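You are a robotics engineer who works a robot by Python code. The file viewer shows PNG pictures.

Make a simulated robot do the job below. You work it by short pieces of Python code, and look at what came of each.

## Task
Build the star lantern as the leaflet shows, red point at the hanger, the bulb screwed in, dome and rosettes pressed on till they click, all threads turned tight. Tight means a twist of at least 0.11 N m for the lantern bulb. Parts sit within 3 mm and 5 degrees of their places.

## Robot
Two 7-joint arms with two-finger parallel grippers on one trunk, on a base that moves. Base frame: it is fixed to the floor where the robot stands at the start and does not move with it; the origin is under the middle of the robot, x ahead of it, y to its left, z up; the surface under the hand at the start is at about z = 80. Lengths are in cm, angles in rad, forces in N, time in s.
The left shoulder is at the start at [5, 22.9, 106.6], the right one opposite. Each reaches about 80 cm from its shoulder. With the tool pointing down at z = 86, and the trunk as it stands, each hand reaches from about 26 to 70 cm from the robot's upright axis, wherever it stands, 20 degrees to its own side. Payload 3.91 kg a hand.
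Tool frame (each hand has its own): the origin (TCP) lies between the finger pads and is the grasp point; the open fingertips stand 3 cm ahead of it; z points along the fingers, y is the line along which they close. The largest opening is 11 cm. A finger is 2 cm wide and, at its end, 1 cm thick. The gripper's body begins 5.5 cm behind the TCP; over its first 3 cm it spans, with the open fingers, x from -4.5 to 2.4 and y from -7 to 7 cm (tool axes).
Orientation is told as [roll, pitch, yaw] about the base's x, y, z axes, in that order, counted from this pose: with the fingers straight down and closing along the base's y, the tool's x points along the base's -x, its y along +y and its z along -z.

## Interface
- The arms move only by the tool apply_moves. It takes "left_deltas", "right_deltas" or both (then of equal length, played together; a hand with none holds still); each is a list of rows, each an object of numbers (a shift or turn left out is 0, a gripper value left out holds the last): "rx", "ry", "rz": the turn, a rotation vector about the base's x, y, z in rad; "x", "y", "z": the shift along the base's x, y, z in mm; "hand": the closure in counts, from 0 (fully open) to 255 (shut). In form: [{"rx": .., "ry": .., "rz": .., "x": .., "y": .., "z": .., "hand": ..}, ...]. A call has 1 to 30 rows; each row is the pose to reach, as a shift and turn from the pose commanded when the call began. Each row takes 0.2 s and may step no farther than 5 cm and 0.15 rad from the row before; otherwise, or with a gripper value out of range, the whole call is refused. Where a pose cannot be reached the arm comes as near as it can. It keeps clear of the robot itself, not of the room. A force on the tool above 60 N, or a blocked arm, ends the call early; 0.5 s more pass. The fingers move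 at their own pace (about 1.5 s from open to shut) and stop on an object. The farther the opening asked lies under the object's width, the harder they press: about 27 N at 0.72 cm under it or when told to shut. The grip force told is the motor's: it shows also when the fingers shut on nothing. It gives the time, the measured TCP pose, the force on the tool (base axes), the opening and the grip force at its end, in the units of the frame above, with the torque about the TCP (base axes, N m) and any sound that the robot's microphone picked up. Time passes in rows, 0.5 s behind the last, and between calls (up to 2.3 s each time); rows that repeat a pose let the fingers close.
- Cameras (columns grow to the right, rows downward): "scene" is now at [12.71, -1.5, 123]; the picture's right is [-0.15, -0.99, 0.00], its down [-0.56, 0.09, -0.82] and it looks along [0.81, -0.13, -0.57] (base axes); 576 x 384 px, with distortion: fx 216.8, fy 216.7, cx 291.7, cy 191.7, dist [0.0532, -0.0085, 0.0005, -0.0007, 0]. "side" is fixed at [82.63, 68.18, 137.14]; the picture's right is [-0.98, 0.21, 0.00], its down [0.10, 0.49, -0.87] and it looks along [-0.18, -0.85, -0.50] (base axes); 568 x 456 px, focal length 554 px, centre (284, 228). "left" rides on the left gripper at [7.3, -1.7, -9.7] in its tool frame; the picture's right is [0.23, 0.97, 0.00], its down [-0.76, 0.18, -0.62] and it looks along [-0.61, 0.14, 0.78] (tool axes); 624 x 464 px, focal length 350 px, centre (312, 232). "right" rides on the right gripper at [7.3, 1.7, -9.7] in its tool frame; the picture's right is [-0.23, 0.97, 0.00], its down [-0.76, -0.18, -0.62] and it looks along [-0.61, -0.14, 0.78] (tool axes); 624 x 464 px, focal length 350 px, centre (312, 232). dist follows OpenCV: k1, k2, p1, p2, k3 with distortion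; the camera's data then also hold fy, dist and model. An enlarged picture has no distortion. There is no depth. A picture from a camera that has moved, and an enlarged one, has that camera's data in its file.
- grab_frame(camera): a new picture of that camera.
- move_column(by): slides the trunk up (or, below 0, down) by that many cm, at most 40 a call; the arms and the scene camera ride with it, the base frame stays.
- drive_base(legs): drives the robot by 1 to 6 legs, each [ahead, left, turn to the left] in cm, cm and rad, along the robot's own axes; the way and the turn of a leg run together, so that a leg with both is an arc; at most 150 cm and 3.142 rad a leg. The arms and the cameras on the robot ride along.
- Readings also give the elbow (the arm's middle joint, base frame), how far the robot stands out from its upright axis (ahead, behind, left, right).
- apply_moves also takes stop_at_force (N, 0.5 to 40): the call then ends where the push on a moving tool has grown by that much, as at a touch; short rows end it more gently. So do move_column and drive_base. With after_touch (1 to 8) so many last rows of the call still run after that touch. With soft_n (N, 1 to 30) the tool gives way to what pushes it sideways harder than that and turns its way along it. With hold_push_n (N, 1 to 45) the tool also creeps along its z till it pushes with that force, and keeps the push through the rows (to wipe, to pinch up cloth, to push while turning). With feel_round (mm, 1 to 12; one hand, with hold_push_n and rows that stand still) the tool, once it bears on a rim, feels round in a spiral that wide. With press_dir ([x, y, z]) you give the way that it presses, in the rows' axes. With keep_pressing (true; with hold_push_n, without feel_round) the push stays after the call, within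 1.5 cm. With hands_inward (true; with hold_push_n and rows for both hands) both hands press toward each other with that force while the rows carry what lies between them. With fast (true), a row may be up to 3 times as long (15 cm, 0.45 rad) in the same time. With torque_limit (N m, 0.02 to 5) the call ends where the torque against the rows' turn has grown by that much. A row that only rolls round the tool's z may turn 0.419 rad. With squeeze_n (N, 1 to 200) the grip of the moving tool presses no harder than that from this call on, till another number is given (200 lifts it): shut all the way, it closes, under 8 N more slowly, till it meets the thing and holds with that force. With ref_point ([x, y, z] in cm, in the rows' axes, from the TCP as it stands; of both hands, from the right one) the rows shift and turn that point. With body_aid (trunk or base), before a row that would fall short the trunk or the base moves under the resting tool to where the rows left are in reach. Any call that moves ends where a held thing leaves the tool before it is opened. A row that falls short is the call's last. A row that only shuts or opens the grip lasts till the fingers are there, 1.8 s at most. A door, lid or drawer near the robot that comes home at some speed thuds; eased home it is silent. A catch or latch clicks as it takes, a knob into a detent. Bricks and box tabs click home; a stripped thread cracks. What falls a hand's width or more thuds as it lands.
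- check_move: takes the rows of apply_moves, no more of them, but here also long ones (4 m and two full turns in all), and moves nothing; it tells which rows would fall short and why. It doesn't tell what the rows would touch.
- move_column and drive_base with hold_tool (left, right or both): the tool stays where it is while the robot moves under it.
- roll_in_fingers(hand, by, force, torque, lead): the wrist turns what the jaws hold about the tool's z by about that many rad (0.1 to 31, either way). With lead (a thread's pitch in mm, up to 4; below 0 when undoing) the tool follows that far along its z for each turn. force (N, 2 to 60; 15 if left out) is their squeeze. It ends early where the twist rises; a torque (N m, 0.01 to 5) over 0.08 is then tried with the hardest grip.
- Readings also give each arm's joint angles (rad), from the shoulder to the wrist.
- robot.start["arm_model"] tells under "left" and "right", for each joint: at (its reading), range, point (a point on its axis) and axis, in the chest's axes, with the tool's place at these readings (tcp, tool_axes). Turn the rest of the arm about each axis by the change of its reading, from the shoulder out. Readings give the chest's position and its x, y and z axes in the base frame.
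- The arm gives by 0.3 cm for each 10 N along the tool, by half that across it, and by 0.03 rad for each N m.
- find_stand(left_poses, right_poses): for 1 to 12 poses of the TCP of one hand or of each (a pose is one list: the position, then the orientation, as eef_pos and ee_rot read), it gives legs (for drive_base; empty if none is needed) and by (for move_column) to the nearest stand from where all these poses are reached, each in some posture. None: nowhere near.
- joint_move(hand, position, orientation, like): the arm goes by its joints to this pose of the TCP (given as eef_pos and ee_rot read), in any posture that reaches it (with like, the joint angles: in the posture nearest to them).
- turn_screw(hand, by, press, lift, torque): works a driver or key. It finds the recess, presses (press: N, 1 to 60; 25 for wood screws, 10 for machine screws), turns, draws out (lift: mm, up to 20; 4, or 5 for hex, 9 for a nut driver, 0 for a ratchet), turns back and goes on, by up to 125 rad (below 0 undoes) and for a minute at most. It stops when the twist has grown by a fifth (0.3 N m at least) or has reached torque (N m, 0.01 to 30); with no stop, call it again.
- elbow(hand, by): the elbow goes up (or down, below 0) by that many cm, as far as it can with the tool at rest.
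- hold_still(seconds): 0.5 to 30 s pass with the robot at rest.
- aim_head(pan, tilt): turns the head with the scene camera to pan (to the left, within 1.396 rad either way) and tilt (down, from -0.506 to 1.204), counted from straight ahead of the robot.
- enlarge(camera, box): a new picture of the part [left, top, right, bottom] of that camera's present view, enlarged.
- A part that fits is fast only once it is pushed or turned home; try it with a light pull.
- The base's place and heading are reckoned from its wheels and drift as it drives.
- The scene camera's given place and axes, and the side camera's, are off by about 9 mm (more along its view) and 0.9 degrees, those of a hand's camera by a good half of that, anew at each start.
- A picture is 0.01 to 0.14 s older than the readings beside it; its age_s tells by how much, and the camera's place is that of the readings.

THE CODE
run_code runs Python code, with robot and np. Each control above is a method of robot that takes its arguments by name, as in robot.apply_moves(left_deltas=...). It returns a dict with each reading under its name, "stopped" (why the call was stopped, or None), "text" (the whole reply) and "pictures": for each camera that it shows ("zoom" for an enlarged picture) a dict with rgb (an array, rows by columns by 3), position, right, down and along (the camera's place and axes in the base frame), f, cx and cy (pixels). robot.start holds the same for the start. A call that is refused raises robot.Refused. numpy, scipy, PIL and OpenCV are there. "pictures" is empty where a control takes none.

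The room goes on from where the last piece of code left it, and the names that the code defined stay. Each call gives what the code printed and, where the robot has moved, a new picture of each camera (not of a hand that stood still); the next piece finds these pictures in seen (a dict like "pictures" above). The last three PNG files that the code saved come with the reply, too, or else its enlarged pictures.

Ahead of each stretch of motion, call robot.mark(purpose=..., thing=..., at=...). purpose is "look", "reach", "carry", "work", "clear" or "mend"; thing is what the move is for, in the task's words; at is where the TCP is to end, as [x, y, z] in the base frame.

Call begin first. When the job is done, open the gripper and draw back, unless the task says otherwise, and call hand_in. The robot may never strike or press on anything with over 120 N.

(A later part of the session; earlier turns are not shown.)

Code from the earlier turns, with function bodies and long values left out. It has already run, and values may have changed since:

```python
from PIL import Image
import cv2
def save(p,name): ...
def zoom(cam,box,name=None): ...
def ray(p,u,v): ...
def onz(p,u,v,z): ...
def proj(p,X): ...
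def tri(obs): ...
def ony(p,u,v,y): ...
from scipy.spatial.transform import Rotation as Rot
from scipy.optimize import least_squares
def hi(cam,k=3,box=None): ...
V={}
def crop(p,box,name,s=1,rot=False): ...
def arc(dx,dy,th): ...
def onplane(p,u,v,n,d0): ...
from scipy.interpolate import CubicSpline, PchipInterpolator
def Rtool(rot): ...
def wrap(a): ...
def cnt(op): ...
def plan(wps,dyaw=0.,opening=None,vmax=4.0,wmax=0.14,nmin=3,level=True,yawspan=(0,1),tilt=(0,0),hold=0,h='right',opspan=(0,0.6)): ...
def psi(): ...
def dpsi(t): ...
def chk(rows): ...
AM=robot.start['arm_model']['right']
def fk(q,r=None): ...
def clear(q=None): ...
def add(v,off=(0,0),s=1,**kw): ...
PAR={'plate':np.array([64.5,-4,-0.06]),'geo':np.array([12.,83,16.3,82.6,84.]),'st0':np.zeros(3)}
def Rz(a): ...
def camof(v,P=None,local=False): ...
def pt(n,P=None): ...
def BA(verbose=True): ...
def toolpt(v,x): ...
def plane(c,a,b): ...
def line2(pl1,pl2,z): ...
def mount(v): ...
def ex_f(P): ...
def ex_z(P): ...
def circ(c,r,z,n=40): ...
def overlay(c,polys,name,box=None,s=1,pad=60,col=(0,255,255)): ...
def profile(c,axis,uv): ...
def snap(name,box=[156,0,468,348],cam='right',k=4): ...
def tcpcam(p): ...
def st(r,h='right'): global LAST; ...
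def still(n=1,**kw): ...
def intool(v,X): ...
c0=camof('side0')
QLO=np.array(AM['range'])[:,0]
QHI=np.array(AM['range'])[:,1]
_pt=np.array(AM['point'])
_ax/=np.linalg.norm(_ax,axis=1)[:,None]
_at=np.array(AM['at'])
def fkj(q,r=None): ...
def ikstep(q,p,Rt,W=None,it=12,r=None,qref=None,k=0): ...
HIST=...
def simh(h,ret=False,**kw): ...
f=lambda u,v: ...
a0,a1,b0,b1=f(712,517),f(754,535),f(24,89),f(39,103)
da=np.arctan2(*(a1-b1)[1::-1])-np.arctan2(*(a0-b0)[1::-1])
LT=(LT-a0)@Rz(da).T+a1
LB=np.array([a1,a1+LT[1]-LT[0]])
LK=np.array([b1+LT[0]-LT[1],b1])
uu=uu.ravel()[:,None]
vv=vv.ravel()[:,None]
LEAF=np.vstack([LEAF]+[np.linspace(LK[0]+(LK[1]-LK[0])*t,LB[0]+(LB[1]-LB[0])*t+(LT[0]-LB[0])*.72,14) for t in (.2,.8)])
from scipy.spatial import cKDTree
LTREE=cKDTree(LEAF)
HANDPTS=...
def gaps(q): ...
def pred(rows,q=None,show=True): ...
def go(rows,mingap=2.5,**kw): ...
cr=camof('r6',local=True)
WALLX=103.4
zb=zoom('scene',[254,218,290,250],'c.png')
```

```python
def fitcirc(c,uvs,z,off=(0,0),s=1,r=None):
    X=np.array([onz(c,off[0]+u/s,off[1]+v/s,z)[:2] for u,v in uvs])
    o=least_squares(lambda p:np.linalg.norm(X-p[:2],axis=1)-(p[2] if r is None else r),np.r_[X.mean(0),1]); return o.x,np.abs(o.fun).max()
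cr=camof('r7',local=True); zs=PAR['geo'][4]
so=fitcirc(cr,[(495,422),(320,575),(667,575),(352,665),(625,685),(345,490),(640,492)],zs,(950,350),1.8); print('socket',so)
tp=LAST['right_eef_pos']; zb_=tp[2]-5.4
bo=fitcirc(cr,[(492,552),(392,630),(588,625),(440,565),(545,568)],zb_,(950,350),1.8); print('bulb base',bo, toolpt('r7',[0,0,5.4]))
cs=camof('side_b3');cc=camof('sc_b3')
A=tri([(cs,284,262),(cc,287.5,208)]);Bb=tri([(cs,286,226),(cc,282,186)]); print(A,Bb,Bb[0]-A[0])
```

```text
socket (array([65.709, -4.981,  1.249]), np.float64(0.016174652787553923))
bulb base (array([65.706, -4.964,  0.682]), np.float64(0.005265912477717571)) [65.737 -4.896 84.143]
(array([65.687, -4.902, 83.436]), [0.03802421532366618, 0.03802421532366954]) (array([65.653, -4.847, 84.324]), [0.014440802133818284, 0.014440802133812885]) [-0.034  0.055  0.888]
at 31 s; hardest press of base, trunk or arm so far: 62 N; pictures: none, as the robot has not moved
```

```python
def ikstep(q,p,Rt,it=14,r=None,MARG=0.3):
    q=np.array(q,float)
    for i in range(it):
        pc,Rc,J,_=fkj(q,r); e=np.r_[(p-pc)/100,cv2.Rodrigues(Rt@Rc.T)[0].ravel()]
        Ji=J.T@np.linalg.inv(J@J.T+1e-5*np.eye(6)); dq=Ji@e
        if i<8:
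            v=np.clip(q,QLO+MARG,QHI-MARG)-q
            dq+=0.8*(np.eye(7)-Ji@J)@v
        q=np.clip(q+dq*min(1,.2/max(np.abs(dq).max(),1e-9)),QLO,QHI)
        if np.abs(dq).max()<1e-5: break
    return q
def down(dz,step=0.2,dx=0,dy=0,drz=0,fast=0):
    zs=list(np.linspace(0,fast,int(np.ceil(fast/.5))+1)[1:]) if fast else []
    zs+=list(np.linspace(fast,dz,int(np.ceil((dz-fast)/step))+1)[1:])
    return [dict(x=float(dx*10*min(1,(i+1)/2)),y=float(dy*10*min(1,(i+1)/2)),z=float(-z*10),rz=float(drz*min(1,(i+1)/2))) for i,z in enumerate(zs)]
r=go(down(2.2,0.15,dy=-0.04,fast=0.6),stop_at_force=3.5)
zb=zoom('side',[275,255,327,310],'b.png')
```

```text
pred n 13 gaps(up,fore,wrist,hand,wall) [ 7.6  7.7 16.1 16.6 31.7] q [ 1.72  0.82 -2.27  1.65 -1.51  0.98  0.32] elbow [ 71.4 -29.5 122.7] limit margin [1.2  1.23 0.3  0.84 1.36 0.98 2.68] err 0.00 maxdq 0.00
stopped: stopped in row 10 (right hand): the force on the tool changed by as much as was asked; the commanded pose now lies on the row's line, as far along as the tool got t 33.1
 pos [65.635 -4.909 87.873] rot [ 0.003  0.002 -1.581] (read [65.85, -5.07, 87.88] [0.002, 0.001, -1.582] ) F [0.5, 0.5, -0.3] T [-0.01, 0.01, -0.06] open 3.05 grip 10.4
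 q [1.684, 0.867, -2.168, 1.669, -1.546, 1.056, 0.33] elbow [72.09, -30.66, 121.64] base [19.45, -34.26, 1.113] chest [19.35, -34.09, 120.23]
 > right joints allow a turn about the tool's z of: [2.618, -3.316]
 > hardest press of base, trunk or arm so far: 62 N
 > stops so far: 1
 > stopped in row 10 (right hand): the force on the tool changed by as much as was asked; the commanded pose now lies on the row's line, as far along as the tool got
 psi 89.4 gaps [ 6.7  7.2 16.2 16.6 31.8]
at 33 s; hardest press of base, trunk or arm so far: 62 N; pictures: scene, right, side, b.png
```

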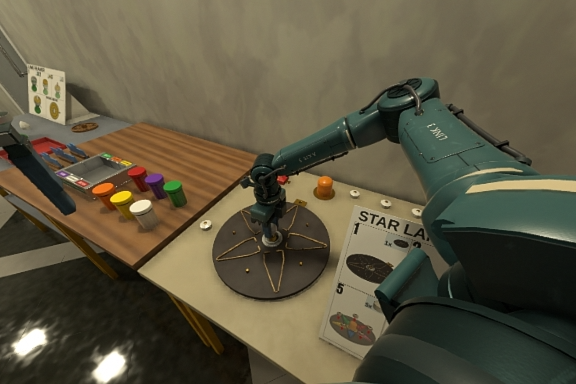

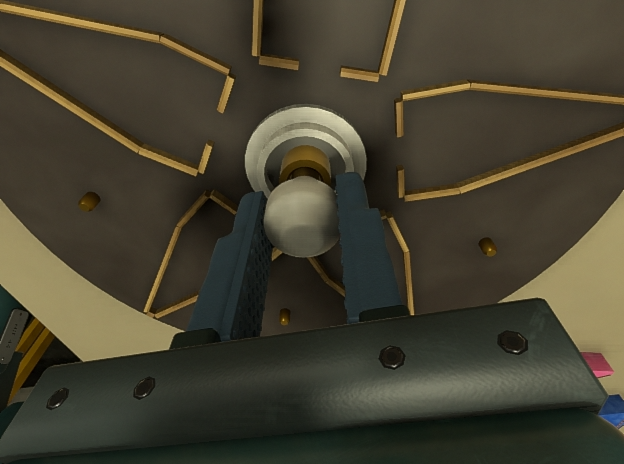

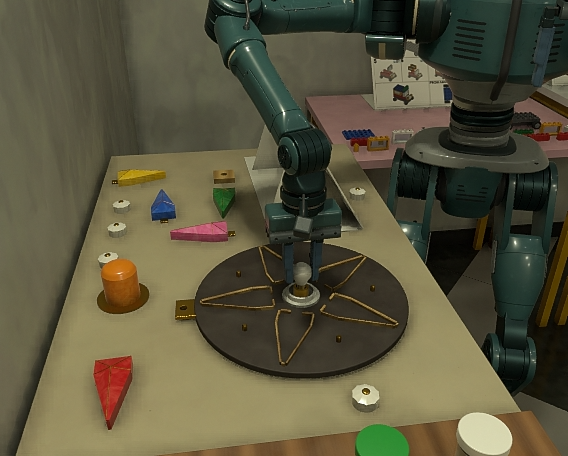

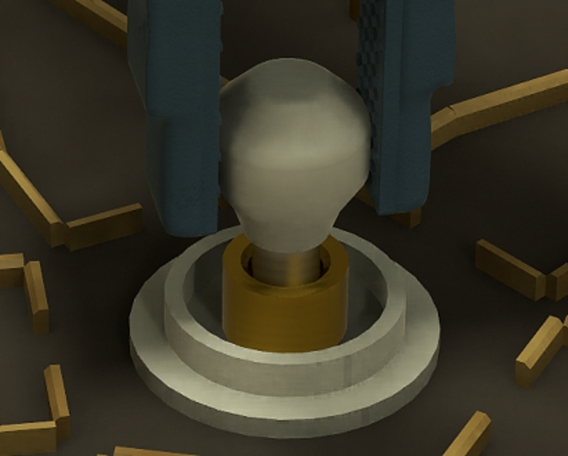

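```python
V['sp0']=dict(zoom("side",[170,230,420,390]),cam='side',stand=0)
pred([dict(rz=-.2*i) for i in range(1,9)]);pred([dict(rz=.2*i) for i in range(1,9)])
robot.mark(purpose="work",thing="lantern bulb",at=[65.65,-4.95,87.4])
r=robot.roll_in_fingers(hand='right',by=3.0,force=12,torque=0.15,lead=2.8); st(r); print(psi(),gaps(LAST['right_joint angles']))
zb=zoom('side',[275,255,327,310],'b.png')
```

```text
pred n 8 gaps(up,fore,wrist,hand,wall) [ 6.7  7.2 16.2 14.1 27.7] q [ 1.69  0.86 -2.18  1.66 -1.53  1.05  1.93] elbow [ 71.7 -30.4 121.7] limit margin [1.27 1.26 0.38 0.84 1.32 0.95 1.08] err 0.00 maxdq 0.10
pred n 8 gaps(up,fore,wrist,hand,wall) [ 6.6  7.1 16.1 14.  30.6] q [ 1.68  0.87 -2.16  1.67 -1.55  1.06 -1.27] elbow [ 71.8 -30.7 121.3] limit margin [1.28 1.27 0.4  0.84 1.31 0.95 1.73] err 0.00 maxdq 0.10
stopped: None t 43.0
 pos [65.542 -5.052 87.783] rot [ 0.005 -0.001 -2.49 ] (read [65.53, -5.07, 87.7] [0.004, -0.002, -2.491] ) F [0.8, -0.7, -0.2] T [-0.02, 0.01, 0.0] open 4.77 grip 0.1
 q [1.511, 0.918, -1.92, 1.662, -1.648, 1.185, 1.227] elbow [72.18, -32.12, 118.41] base [19.45, -34.26, 1.113] chest [19.47, -34.04, 120.24]
 > left_mean force: [0.49, -0.21, 0.17]
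 > right_mean force: [0.06, 0.28, 0.18]
 > hardest press of base, trunk or arm so far: 62 N
 > stops so far: 1
 > fingers rolled: 3.002
 > strokes: 3
37.30608709521308 [ 4.597  5.921 16.385 14.959 28.08 ]
at 43 s; hardest press of base, trunk or arm so far: 62 N; pictures: scene, right, side, b.png
```

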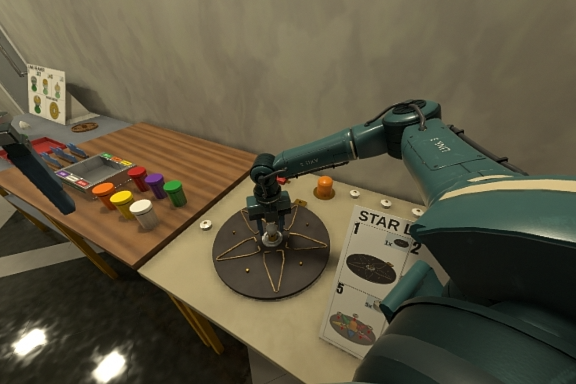

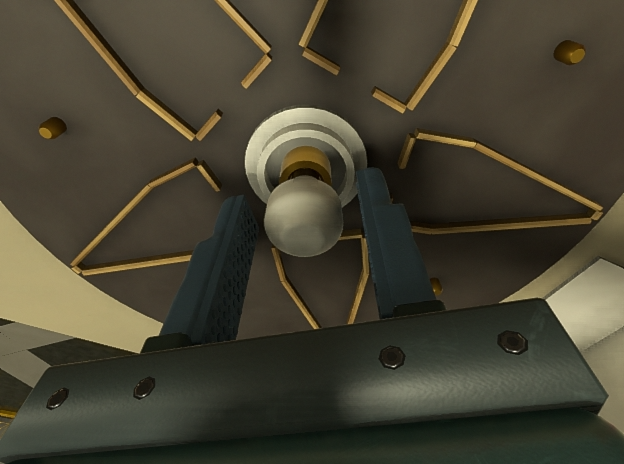

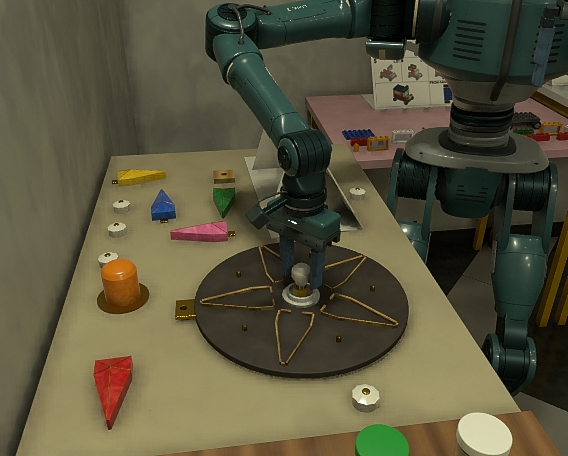

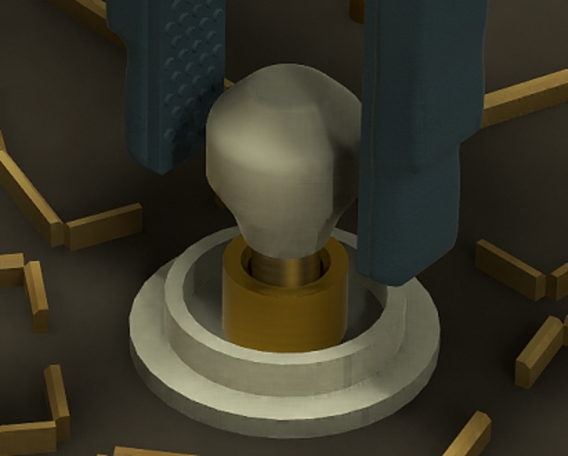

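```python
r=robot.elbow(hand='right',by=9); st(r); print(gaps(LAST['right_joint angles']))
r=robot.roll_in_fingers(hand='right',by=6.0,force=12,torque=0.15,lead=2.8); st(r); print(psi(),gaps(LAST['right_joint angles']))
zb=zoom('side',[275,255,327,310],'b.png')
```

```text
stopped: None t 44.4
 pos [65.558 -5.081 87.749] rot [ 0.005 -0.002 -2.49 ] (read [65.54, -5.1, 87.67] [0.006, -0.004, -2.491] ) F [0.0, -0.3, 0.0] T [-0.01, 0.03, 0.02] open 4.77 grip 0.0
 q [1.902, 0.702, -2.541, 1.658, -1.307, 0.829, 1.189] elbow [69.88, -26.99, 126.73] base [19.45, -34.26, 1.113] chest [19.34, -34.14, 120.4]
 > hardest press of base, trunk or arm so far: 62 N
 > stops so far: 1
[10.133  9.759 16.278 14.818 28.15 ]
stopped: None t 62.2
 pos [65.757 -5.019 87.62 ] rot [ 0.004 -0.004 -2.21 ] (read [65.7, -5.07, 87.54] [0.005, -0.004, -2.21] ) F [-0.1, 0.0, 0.3] T [0.0, -0.01, 0.01] open 4.77 grip 0.2
 q [1.506, 0.911, -1.932, 1.651, -1.648, 1.169, 0.946] elbow [71.79, -31.58, 118.6] base [19.45, -34.26, 1.113] chest [19.42, -34.25, 120.58]
 > left_mean force: [-0.15, -0.22, -0.23]
 > right_mean force: [0.09, 0.0, -0.06]
 > hardest press of base, trunk or arm so far: 62 N
 > stops so far: 1
 > fingers rolled: 6.004
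 > strokes: 3
53.39633185952491 [ 4.839  5.864 16.217 16.357 29.458]
at 62 s; hardest press of base, trunk or arm so far: 62 N; pictures: scene, right, side, b.png
```

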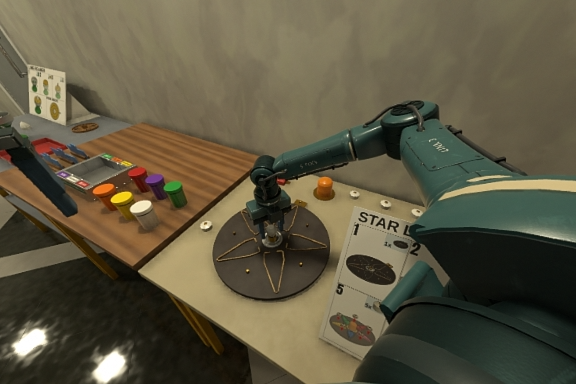

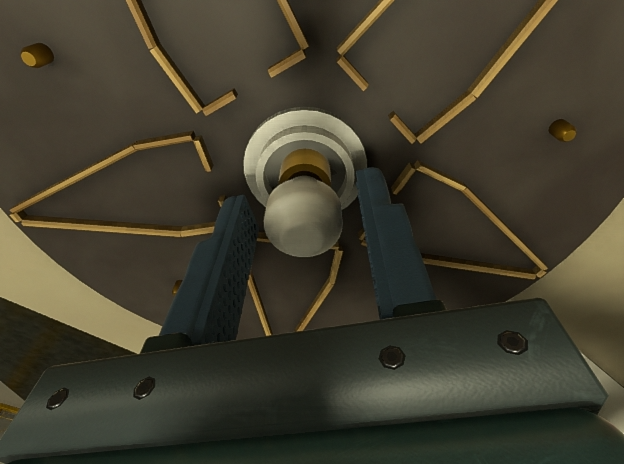

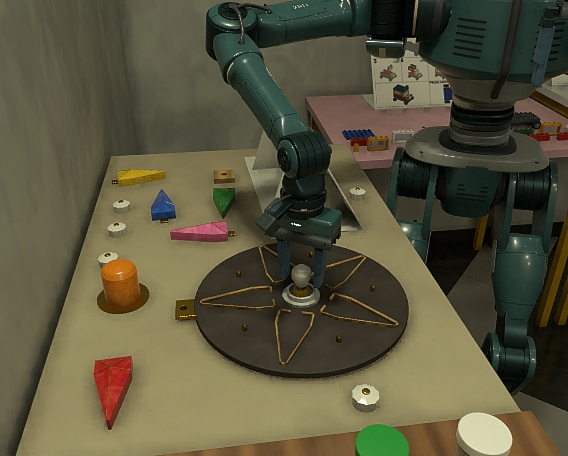

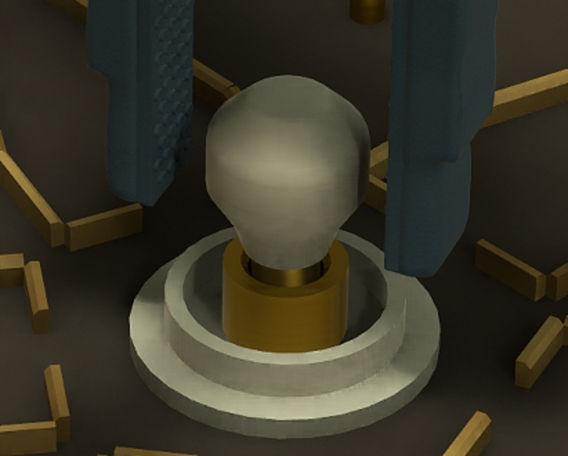

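```python
r=robot.roll_in_fingers(hand='right',by=8.0,force=12,torque=0.15,lead=2.8); st(r); print(psi(),gaps(LAST['right_joint angles']))
zb=zoom('side',[275,255,327,310],'b.png')
```

```text
stopped: the twist at the wrist rose to the torque asked for t 85.4
 pos [65.598 -5.009 87.339] rot [ 0.005 -0.006 -1.513] (read [65.8, -5.09, 87.31] [0.005, -0.008, -1.514] ) F [-1.3, -0.1, 0.4] T [0.0, 0.0, 0.0] open 4.77 grip 0.1
 q [1.218, 0.935, -1.543, 1.649, -1.806, 1.342, 0.225] elbow [71.9, -33.51, 113.74] base [19.45, -34.26, 1.113] chest [19.44, -34.27, 120.58]
 > left_mean force: [0.45, 0.16, 0.08]
 > right_mean force: [-0.09, 0.17, 0.07]
 > hardest press of base, trunk or arm so far: 62 N
 > stops so far: 1
 > fingers rolled: 6.545
 > strokes: 5
 > stopped: the twist at the wrist rose to the torque asked for
93.31233878751046 [ 1.44   3.741 16.232 16.119 31.465]
at 85 s; hardest press of base, trunk or arm so far: 62 N; pictures: scene, right, side, b.png
```

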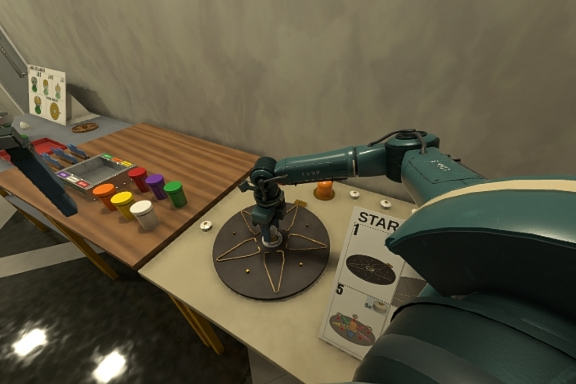

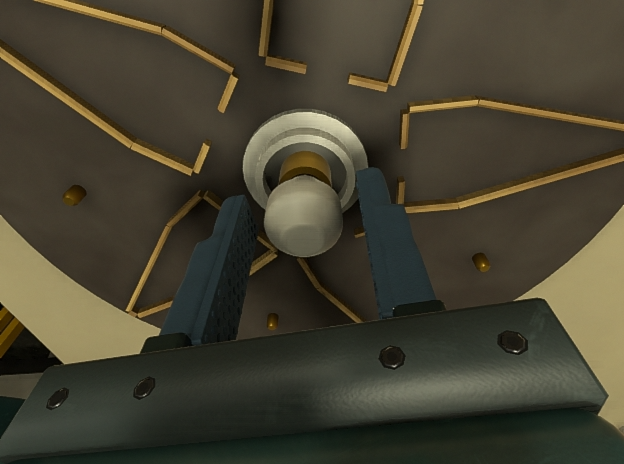

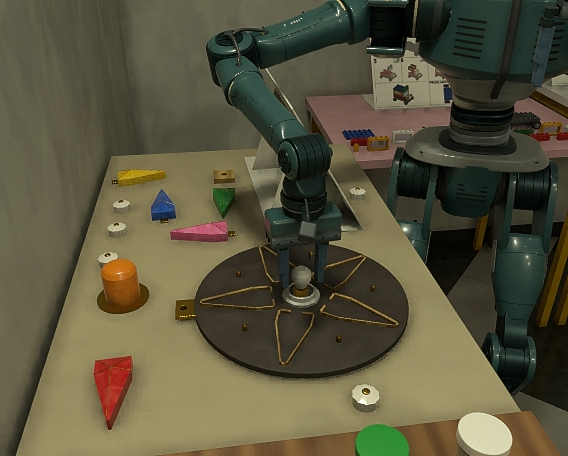

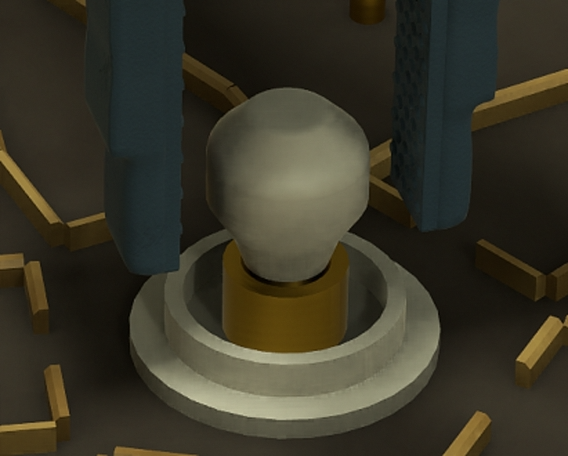

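```python
snap('r8',[0,0,624,348])
def rectify(c,z,ctr,ang,xr,yr,ppc=60):
    xs=np.arange(xr[0],xr[1],1/ppc); ys=np.arange(yr[1],yr[0],-1/ppc); X,Y=np.meshgrid(xs,ys)
    W=np.stack([X.ravel(),Y.ravel(),0*X.ravel()],1)@Rz(ang).T+[ctr[0],ctr[1],z]
    U=(proj(c,W)-.5).astype(np.float32)
    return cv2.remap(c['rgb'],U[:,0].reshape(X.shape),U[:,1].reshape(X.shape),cv2.INTER_CUBIC)
pl=PAR['plate']; zr=PAR['geo'][3]
ims=[rectify(camof(v),zr,pl,pl[2]+np.radians(72*k),(2,18),(-3,3),70) for v,k in (('r6',0),('r1',3),('r1',4))]
Image.fromarray(np.vstack(ims)).save('a.png')
crop(V['r2'],(1280,380,1760,620),'b.png',s=2.5)
crop(V['side0'],(660,860,980,1000),'c.png',s=3.5)
```

```text
r8 mount [ 7.303  1.707 -9.689] [ 0. -0. -0.]
at 85 s; hardest press of base, trunk or arm so far: 62 N; pictures: a.png, b.png, c.png
```

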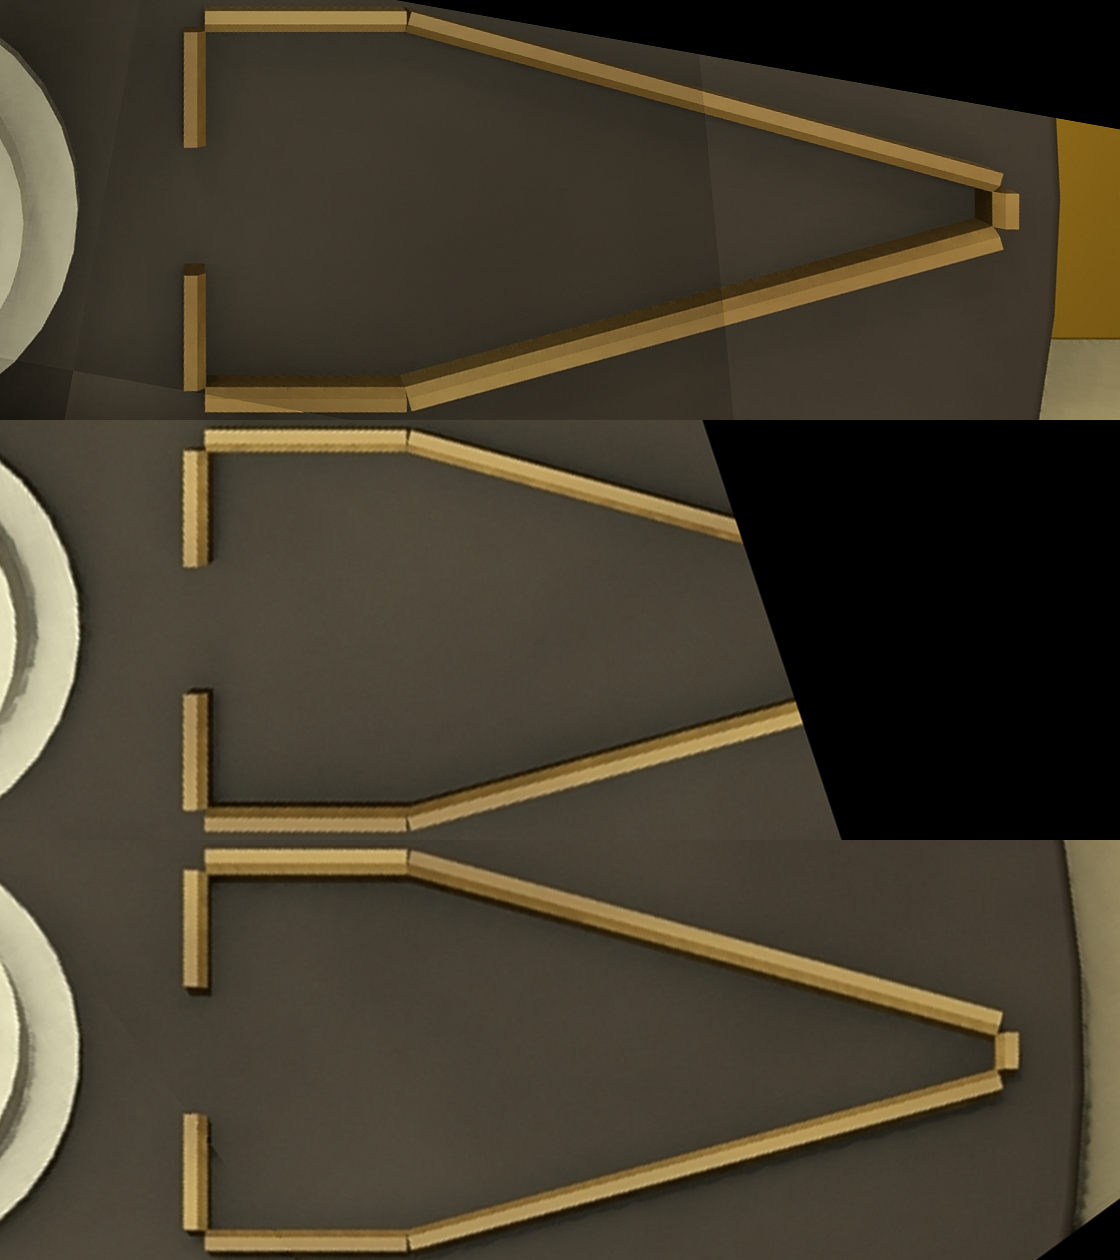

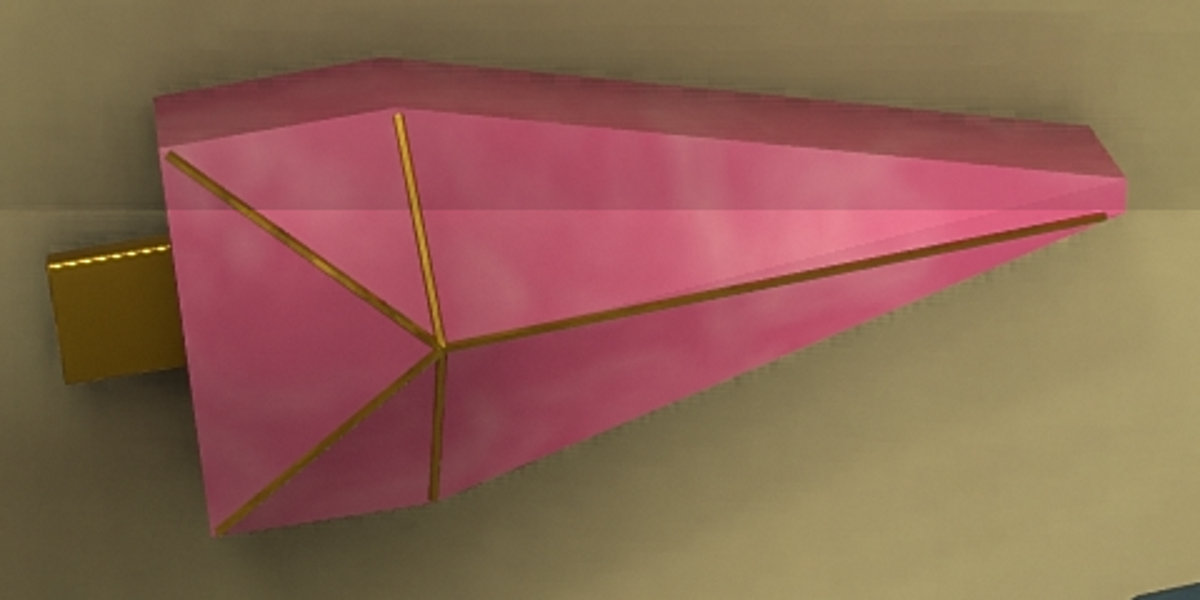

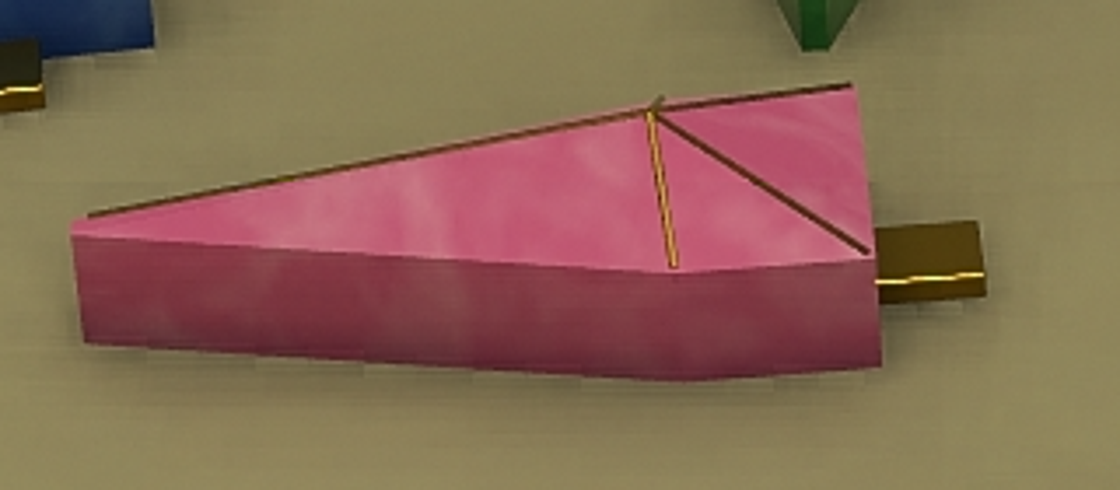

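```python
from scipy.ndimage import map_coordinates
c2=camof('r2');c0=camof('side0')
ob=[(c2,1280+u/2.5,380+v/2.5,n) for n,(u,v) in dict(bL1=(160,149),bR1=(212,537),kL1=(397,108),kR1=(436,501),tL1=(1126,178),tR1=(1126,211),bL0=(154,98),kL0=(385,57),tL0=(1090,126),ap=(441,348),aL1=(49,268),aR1=(65,384)).items()]
ob+=[(c0,660+u/3.5,860+v/3.5,n) for n,(u,v) in dict(bL1=(873,257),bR1=(855,85),kL1=(676,273),tL1=(73,235),bL0=(882,366),kL0=(685,381),tL0=(84,343),ap=(652,109),aL1=(985,275),aR1=(979,221)).items()]
def pcs(g):
    w,k,L,wt,h,H,ta,tw,thh=g
    d={}
    for s,n in ((1,'L'),(-1,'R')):
        for z,m in ((0,'0'),(h,'1')):
            d['b'+n+m]=[0,s*w,z];d['k'+n+m]=[k,s*w,z];d['t'+n+m]=[L,s*wt,z]
        d['a'+n+'1']=[-ta,s*tw,thh]; d['c'+n+'1']=[0,s*tw,thh]
    d['ap']=[k,0,H]; return {a:np.array(b,float) for a,b in d.items()}
def rs(x):
    d=pcs(x[4:]); return np.concatenate([proj(c,Rz(x[3])@d[n]+x[:3])-[u,v] for c,u,v,n in ob])
o=least_squares(rs,[75,-29.8,80,-.07,2.5,2.8,11.2,.25,1.8,3,1.5,.7,.3]); print(o.x,np.abs(o.fun).max())
PG=o.x[4:]; PINK=o.x[:4]
```

```text
[ 74.884 -29.841  79.934  -0.062   2.493   2.846  11.17    0.196   1.779   3.005   1.596   0.764   0.354] 4.334651933511168
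at 85 s; hardest press of base, trunk or arm so far: 62 N; pictures: none, as the robot has not moved
```

```python
PG=np.array([2.5,2.8,11.2,.2,1.8,3.0,1.6,.75,.35]); PD_=pcs(PG)
def Tpose(x):
    return (Rz(x[3])@cv2.Rodrigues(np.array([x[4],x[5],0.]))[0] if len(x)>4 else Rz(x[3])),np.array(x[:3])
def piece_segs(x,c):
    Rm,t=Tpose(x); d={k:Rm@v+t for k,v in PD_.items()}; ring=['bR','kR','tR','tL','kL','bL']; S=[]; vis=[]
    for a,b in zip(ring,ring[1:]+ring[:1]):
        S.append((d[a+'1'],d[b+'1'])); n=np.cross(d[b+'0']-d[a+'0'],Rm[:,2]); n/=np.linalg.norm(n)
        v=c['position']-d[a+'0']; ok=n@v/np.linalg.norm(v)>0.0; vis.append(ok)
        if ok:
            if a=='bL': S+= [(d['bL0'],d['bL0']*.7+d['bR0']*.3),(d['bR0'],d['bR0']*.7+d['bL0']*.3)]
            else: S.append((d[a+'0'],d[b+'0']))
    for i,a in enumerate(ring):
        if vis[i]!=vis[i-1]: S.append((d[a+'0'],d[a+'1']))
    return S
RIM=[((4.63,.92),(4.63,2.55)),((4.95,2.87),(7.78,2.87)),((7.9,2.85),(16.32,.55)),((16.56,.2),(16.56,0))]
def plate_segs(x,c,ks=range(5)):
    Rm,t=Tpose(x); S=[]
    for k in ks:
        Rk=Rm@Rz(np.radians(72*k))
        for a,b in RIM:
            for s in (1,-1): S.append((Rk@[a[0],s*a[1],0]+t,Rk@[b[0],s*b[1],0]+t))
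    return S
def hull_mask(m,c,X,grow=8):
    h=cv2.convexHull(np.clip(proj(c,np.array(X)),-2e4,2e4).astype(np.int32)); cv2.fillConvexPoly(m,h,0); cv2.polylines(m,[h],True,0,2*grow)
def handmask(v,op):
    m=(V[v]['rgb'].sum(2)>0).astype(np.uint8); m=cv2.erode(cv2.dilate(m,np.ones((9,9))),np.ones((41,41)))
    if V[v]['cam']!='right': return m
    t=camof('tool',local=True); h=op/2
    cv2.fillPoly(m,[np.array([[0,1700],[170,1440],[2190,1165],[2496,1600],[2496,1856],[0,1856]],np.int32)],0)
    for s in (1,-1):
        hull_mask(m,t,[[x,s*y,z] for x in (-1.02,1.02) for y in (h,h+1.1) for z in (3.02,.5)])
        hull_mask(m,t,[[x,s*y,z] for x in (-1.15,1.15) for y in (h,h+1.55) for z in (.7,-5)])
    return m
def edgefit(cams,segf,x0,sig,radii=(14,8,5,3),thr=5):
    x=np.array(x0,float); sig=np.array(sig,float); ims=[cv2.GaussianBlur(c['rgb'].astype(np.float32),(0,0),1.0) for c,m in cams]
    for R in radii:
        data=[]
        for (c,m),im in zip(cams,ims):
            Rm,t=Tpose(x); A=[];Bq=[]
            for a,b in segf(x,c):
                if min((a-c['position'])@c['along'],(b-c['position'])@c['along'])<2: continue
                n=max(2,min(200,int(np.linalg.norm(proj(c,a)-proj(c,b))/7))); s=((np.arange(n)+.5)/n)[:,None]
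                A.append(a+(b-a)*s);Bq.append(a+(b-a)*(s+.01))
            A=np.vstack(A);Bq=np.vstack(Bq);U=proj(c,A);T=proj(c,Bq)-U;T/=np.linalg.norm(T,axis=1)[:,None];N=np.stack([-T[:,1],T[:,0]],1)
            H,W=im.shape[:2]; ok=(U[:,0]>R+3)&(U[:,0]<W-R-3)&(U[:,1]>R+3)&(U[:,1]<H-R-3)
            if m is not None: ok[ok]=m[U[ok,1].astype(int),U[ok,0].astype(int)]>0
            A,U,N,T=A[ok],U[ok],N[ok],T[ok]; ss=np.arange(-R,R+.01,.5); G=0
            for ch in range(3):
                pr=0
                for tt in (-2,0,2):
                    Q=U[:,None]+N[:,None]*ss[None,:,None]+T[:,None]*tt-.5
                    pr=pr+map_coordinates(im[...,ch],[Q[...,1],Q[...,0]],order=1)/3
                G=G+(np.gradient(pr,axis=1)*2)**2
            G=np.sqrt(G); j=(G*np.exp(-.5*(ss/(R*.9))**2)).argmax(1); g=G[np.arange(len(j)),j]; ok=(g>thr*.5)&(j>0)&(j<len(ss)-1)
            data.append((c,((A-t)@Rm)[ok],(U+N*ss[j][:,None])[ok],N[ok],np.minimum(g[ok]/(2*thr),1)))
        def f(y):
            Rm,t=Tpose(y); return np.concatenate([((np.atleast_2d(proj(c,Lp@Rm.T+t))-E)*N).sum(1)*w for c,Lp,E,N,w in data if len(Lp)]+[np.repeat((y-x0)/sig,16)])
        o=least_squares(f,x,loss='cauchy',f_scale=max(1.,R/4),x_scale=sig); x=o.x
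    e=o.fun[:-16*len(x)]; print('edgefit n',len(e),'med %.2f'%np.median(np.abs(e)),'inl %.2f'%(np.abs(e)<1.5).mean(),np.round(x,4).tolist())
    return x
ZT=79.97
x0=[pl[0],pl[1],zr,pl[2],0,0]
for v,op in (('r1',11),('r6',3.05),('r7',3.05),('r8',4.77)):
    xp=edgefit([(camof(v,local=True),handmask(v,op))],plate_segs,x0,[.3,.3,.15,.02,.003,.003])
overlay(camof('r8',local=True),plate_segs(xp,None),'a.png',box=[0,0,2496,1300],s=.55)
PLATE=xp
def guess(apex,ang): a=np.radians(ang); return [apex[0]-2.8*np.cos(a),apex[1]-2.8*np.sin(a),ZT,a,0,0]
cf=camof('side_far'); PC={}
gs=dict(pink=guess(PAR['p_pinkA'],-3.6),green=guess(PAR['p_greenA'],86),blue=guess(onz(cf,239,221,82.97),-94),yellow=guess(onz(cf,124,112,82.97),176),red=guess(PAR['p_redA'],86))
print(gs)
m2=handmask('r2',11); m1=handmask('r1',11)
for n in gs:
    cams=[(camof('side0'),None),(camof('r1'),m1) if n=='red' else (camof('r2'),m2)]
    PC[n]=edgefit(cams,piece_segs,gs[n],[.6,.6,.03,.1,.001,.001],radii=(20,12,8,5,3))
overlay(camof('r2'),sum([piece_segs(PC[n],c2) for n in ('pink','green','blue','yellow')],[]),'b.png',s=1.3)
overlay(camof('side0'),sum([piece_segs(PC[n],c0) for n in ('pink','green','blue','yellow')],[]),'c.png',s=1.8)
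```

```text
edgefit n 486 med 0.01 inl 1.00 [65.6894, -5.0516, 81.9183, -0.0755, 0.0, 0.0001]
edgefit n 670 med 0.01 inl 1.00 [65.6239, -5.0238, 81.8962, -0.0734, 0.0001, 0.0]
edgefit n 883 med 0.02 inl 1.00 [65.7152, -4.9501, 81.9604, -0.0755, -0.0003, -0.0]
edgefit n 841 med 0.02 inl 1.00 [65.5999, -5.0484, 81.9156, -0.0727, -0.0006, -0.001]
a.png box [0, 0, 2496, 1300] scale 0.55
{'pink': [np.float64(75.0504509933754), np.float64(-29.81319627620662), 79.97, np.float64(-0.06283185307179587), 0, 0], 'green': [np.float64(73.47718429144), np.float64(-47.627867127766145), 79.97, np.float64(1.5009831567151235), 0, 0], 'blue': [np.float64(87.34393813497454), np.float64(-39.05515201737248), 79.97, np.float64(-1.6406094968746698), 0, 0], 'yellow': [np.float64(97.1269389964141), np.float64(-59.95109956750917), 79.97, np.float64(3.07177948351002), 0, 0], 'red': [np.float64(94.94927547975918), np.float64(4.185001616212171), 79.97, np.float64(1.5009831567151235), 0, 0]}
edgefit n 302 med 0.05 inl 0.97 [74.8653, -29.8361, 79.9022, -0.0644, 0.0, 0.0001]
edgefit n 238 med 0.07 inl 0.96 [73.2439, -47.7869, 79.9627, 1.4243, 0.0, 0.0]
edgefit n 146 med 0.02 inl 0.99 [87.1433, -38.8632, 79.9604, -1.5619, -0.0, 0.0]
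edgefit n 151 med 0.46 inl 1.00 [97.3247, -59.748, 79.9628, 3.1745, 0.0, 0.0]
edgefit n 284 med 0.48 inl 0.99 [95.0989, 3.9967, 79.9468, 1.5573, 0.0, 0.0]
b.png box [1272, 342, 2100, 1195] scale 1.3
c.png box [410, 620, 1002, 1029] scale 1.8
at 85 s; hardest press of base, trunk or arm so far: 62 N; pictures: a.png, b.png, c.png
```

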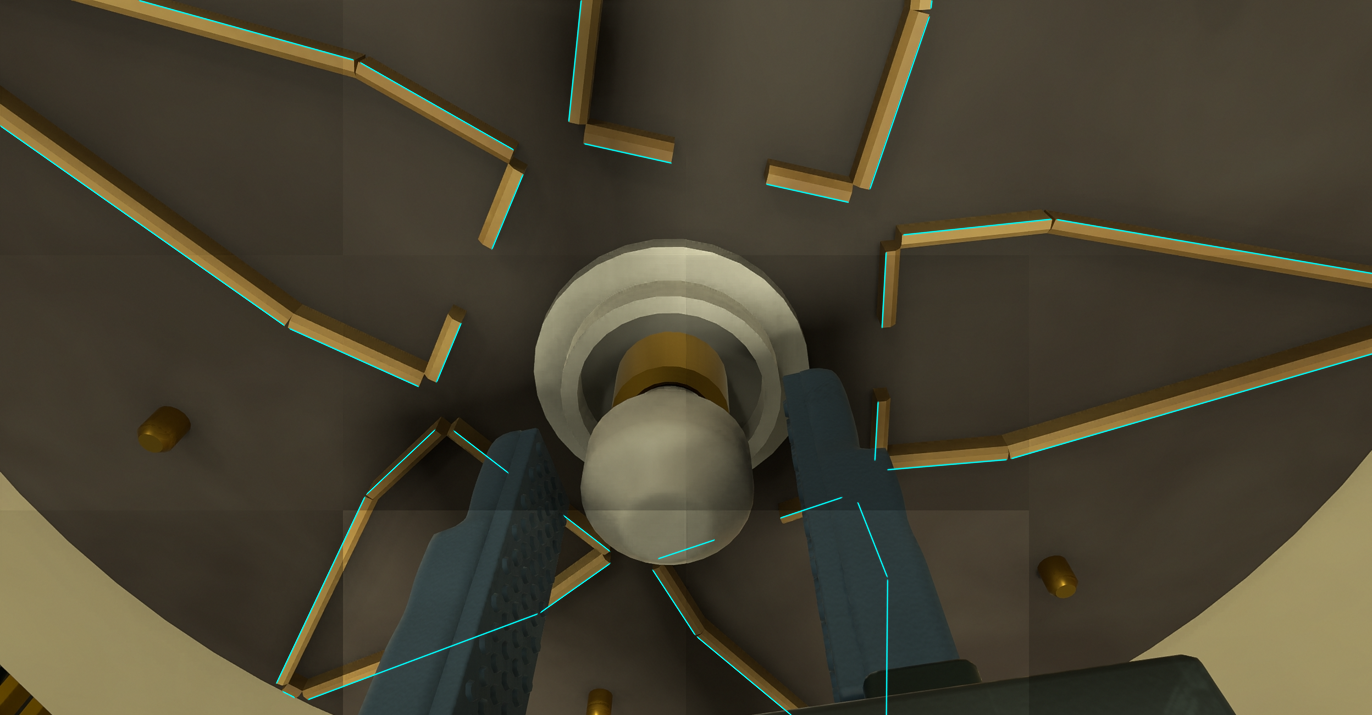

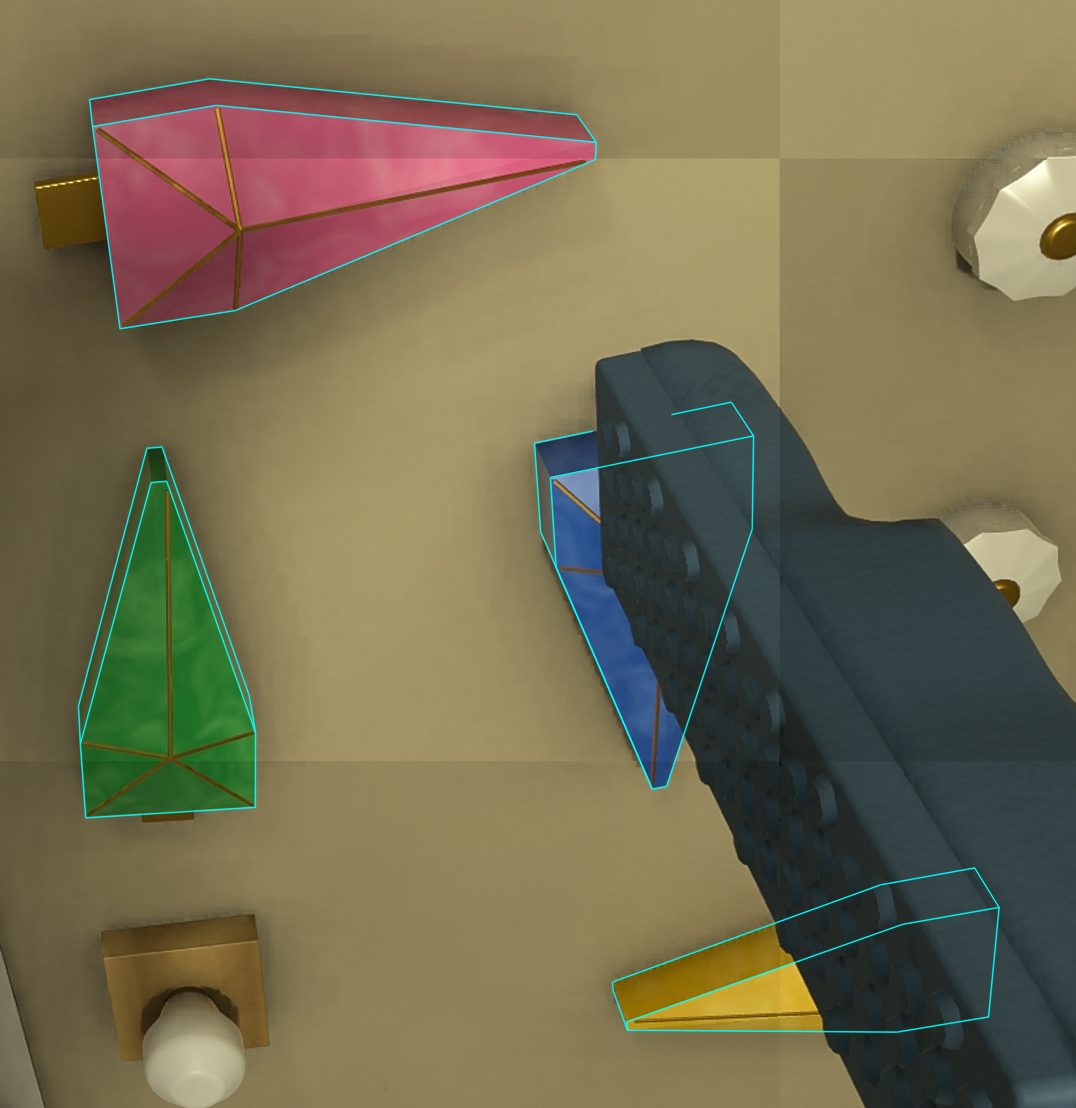

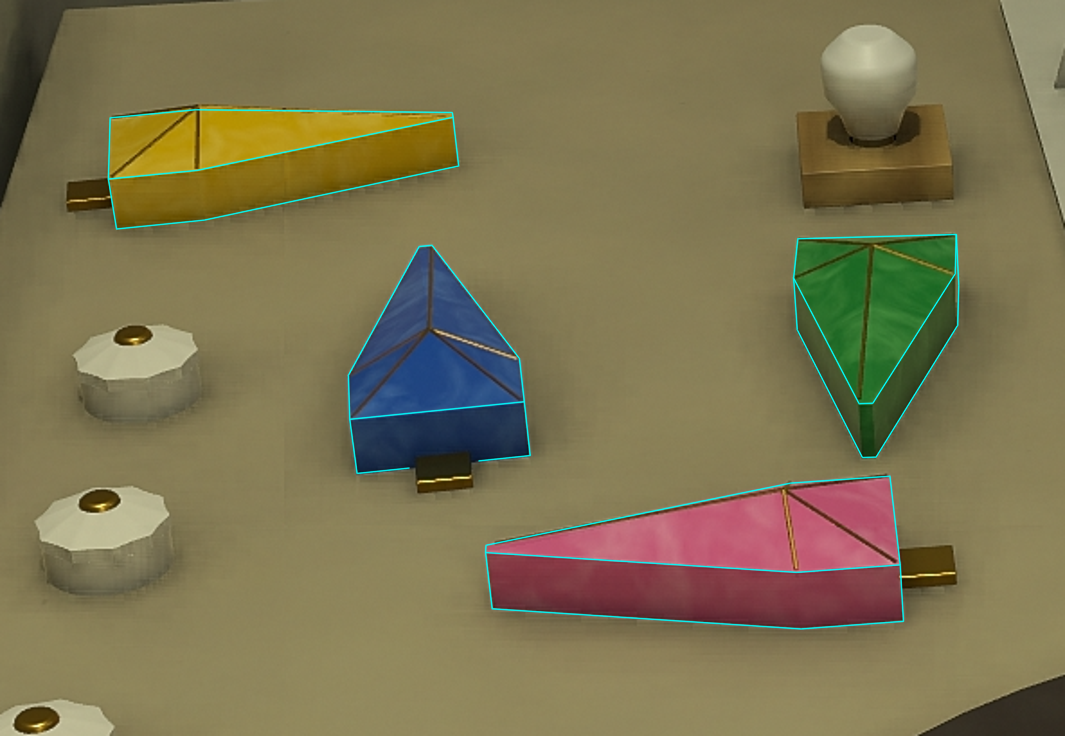

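```python
def gpose(x,d=1.8): return np.array([x[0]+d*np.cos(x[3]),x[1]+d*np.sin(x[3]),x[2]+3.85])
ZP=81.32
def slot(k,P=None):
    P=PLATE if P is None else P; a=P[3]+np.radians(72*k); return np.array([P[0]+5*np.cos(a),P[1]+5*np.sin(a),P[2]-0.6,a,0,0])
SL=dict(red=0,green=1,yellow=2,blue=3,pink=4)
def Rpsi(ps): return Rtool([0,0,np.radians(ps-180)])
def family(p,Rt,n=250):
    rng=np.random.default_rng(0); out=[]
    for i in range(n):
        q=ikstep(rng.uniform(QLO,QHI)*np.array([1,1,1,1,0,0,.3])+[0,0,0,0,-1.2,1,0],np.array(p,float),Rt,it=70,MARG=0.0)
        pc,Rc,_,P=fkj(q)
        if np.linalg.norm(pc-p)<.05 and np.abs(Rc-Rt).max()<.01 and q[5]>0: out.append((q,P[3],gaps(q),np.minimum(q-QLO,QHI-q).min()))
    return out
def showfam(p,ps,n=120):
    f=[o for o in family(p,Rpsi(ps),n) if o[2][:2].min()>2.5]; f.sort(key=lambda o:o[0][0]); print('pose',np.round(p,1),ps); last=None
    for o in f:
        if last is None or np.abs(o[0]-last).max()>.25: print('  ',o[0].round(2),o[1].round(0),o[2][:2].round(1),round(o[3],2)); last=o[0]
showfam(gpose(PC['green']),82); showfam(gpose(slot(1)),68); showfam(gpose(PC['yellow']),2); showfam(gpose(slot(3)),32)
```

```text
pose [ 73.5 -46.   83.8] 82
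   [-0.31  2.06 -1.11  1.99 -1.18  0.11 -0.5 ] [ 70. -48. 133.] [12.9  6.2] 0.51
   [ 0.01  2.   -1.3   1.99 -1.48  0.26 -0.3 ] [ 68. -52. 132.] [12.8  5.9] 0.52
   [ 0.27  1.98 -1.46  1.99 -1.56  0.37 -0.28] [ 67. -55. 131.] [12.5  5.6] 0.52
   [ 0.57  1.98 -1.66  1.99 -1.63  0.49 -0.29] [ 66. -58. 129.] [12.1  5.2] 0.52
   [ 0.91  2.01 -1.87  1.99 -1.7   0.64 -0.31] [ 64. -61. 127.] [11.1  4.4] 0.52
   [ 1.33  2.09 -2.1   1.99 -1.79  0.85 -0.37] [ 61. -65. 123.] [8.4 2.7] 0.46
   [ 2.67  1.04  2.11  1.99 -0.14  0.04 -1.49] [ 70. -46. 133.] [12.9  6.3] 0.3
   [ 2.7   1.05  2.09  1.99 -0.54  0.05 -1.1 ] [ 70. -46. 133.] [12.9  6.3] 0.26
   [ 2.74  1.06  2.08  1.99 -0.82  0.06 -0.83] [ 70. -47. 133.] [12.9  6.3] 0.23
   [ 2.8   1.08  2.05  1.99 -1.09  0.09 -0.58] [ 70. -48. 133.] [12.9  6.2] 0.17
pose [68.2  1.2 85.2] 68
   [ 1.41  0.71 -1.85  1.28 -1.58  1.17  0.51] [ 70. -26. 116.] [2.8 5.6] 0.71
   [ 1.59  0.64 -2.19  1.28 -1.36  1.    0.5 ] [ 69. -24. 120.] [5.7 8.3] 0.38
   [ 1.63 -0.4   2.26  1.28  1.28  0.95 -0.84] [ 45.  -9. 121.] [15.9 18.6] 0.0
   [ 1.64  0.61 -2.29  1.28 -1.28  0.95  0.48] [ 69. -24. 121.] [6.6 9.1] 0.28
   [ 1.76 -0.26  2.57  1.28  0.96  0.78 -0.73] [ 49. -10. 125.] [15.6 18.2] 0.0
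pose [ 95.5 -59.8  83.8] 2
   [-0.77  1.46 -0.16  0.57 -0.76  1.05 -0.18] [ 69. -54. 117.] [3.2 6.8] 0.39
   [-0.24  1.53 -0.94  0.57 -0.46  1.   -0.26] [ 70. -53. 117.] [4. 8.] 0.54
   [-0.01  1.53 -1.21  0.57 -0.42  1.   -0.27] [ 70. -53. 118.] [4.  8.1] 0.54
   [ 0.41  1.53 -1.69  0.57 -0.35  0.99 -0.29] [ 70. -53. 118.] [4.1 8.3] 0.54
   [ 0.64  1.53 -1.95  0.57 -0.32  0.99 -0.3 ] [ 70. -52. 118.] [4.2 8.4] 0.54
   [ 0.95  1.52 -2.31  0.57 -0.26  0.98 -0.32] [ 71. -52. 118.] [4.3 8.5] 0.26
   [ 1.15  1.51 -2.57  0.57 -0.19  0.98 -0.34] [ 71. -52. 118.] [4.3 8.7] 0.0
   [ 2.61  1.63  2.57  0.57 -0.55  1.01 -0.23] [ 70. -54. 117.] [3.8 7.6] 0.0
   [ 2.81  1.62  2.3   0.57 -0.48  1.01 -0.25] [ 70. -53. 117.] [3.9 7.9] 0.15
pose [59.8 -8.6 85.2] 32
   [ 0.33 -0.4   0.41  1.87  2.61  1.98  0.02] [ 37. -25.  94.] [9.3 7.3] 0.0
   [ 1.49  0.92 -2.01  1.87 -1.79  1.1   1.57] [ 72. -32. 118.] [4.5 2.7] 0.55
   [ 1.69  0.84 -2.29  1.87 -1.69  0.95  1.6 ] [ 72. -30. 122.] [7.  4.5] 0.28
   [ 1.85  0.7  -2.54  1.87 -1.57  0.76  1.61] [ 70. -27. 126.] [9.6 6.5] 0.03
at 85 s; hardest press of base, trunk or arm so far: 62 N; pictures: none, as the robot has not moved
```

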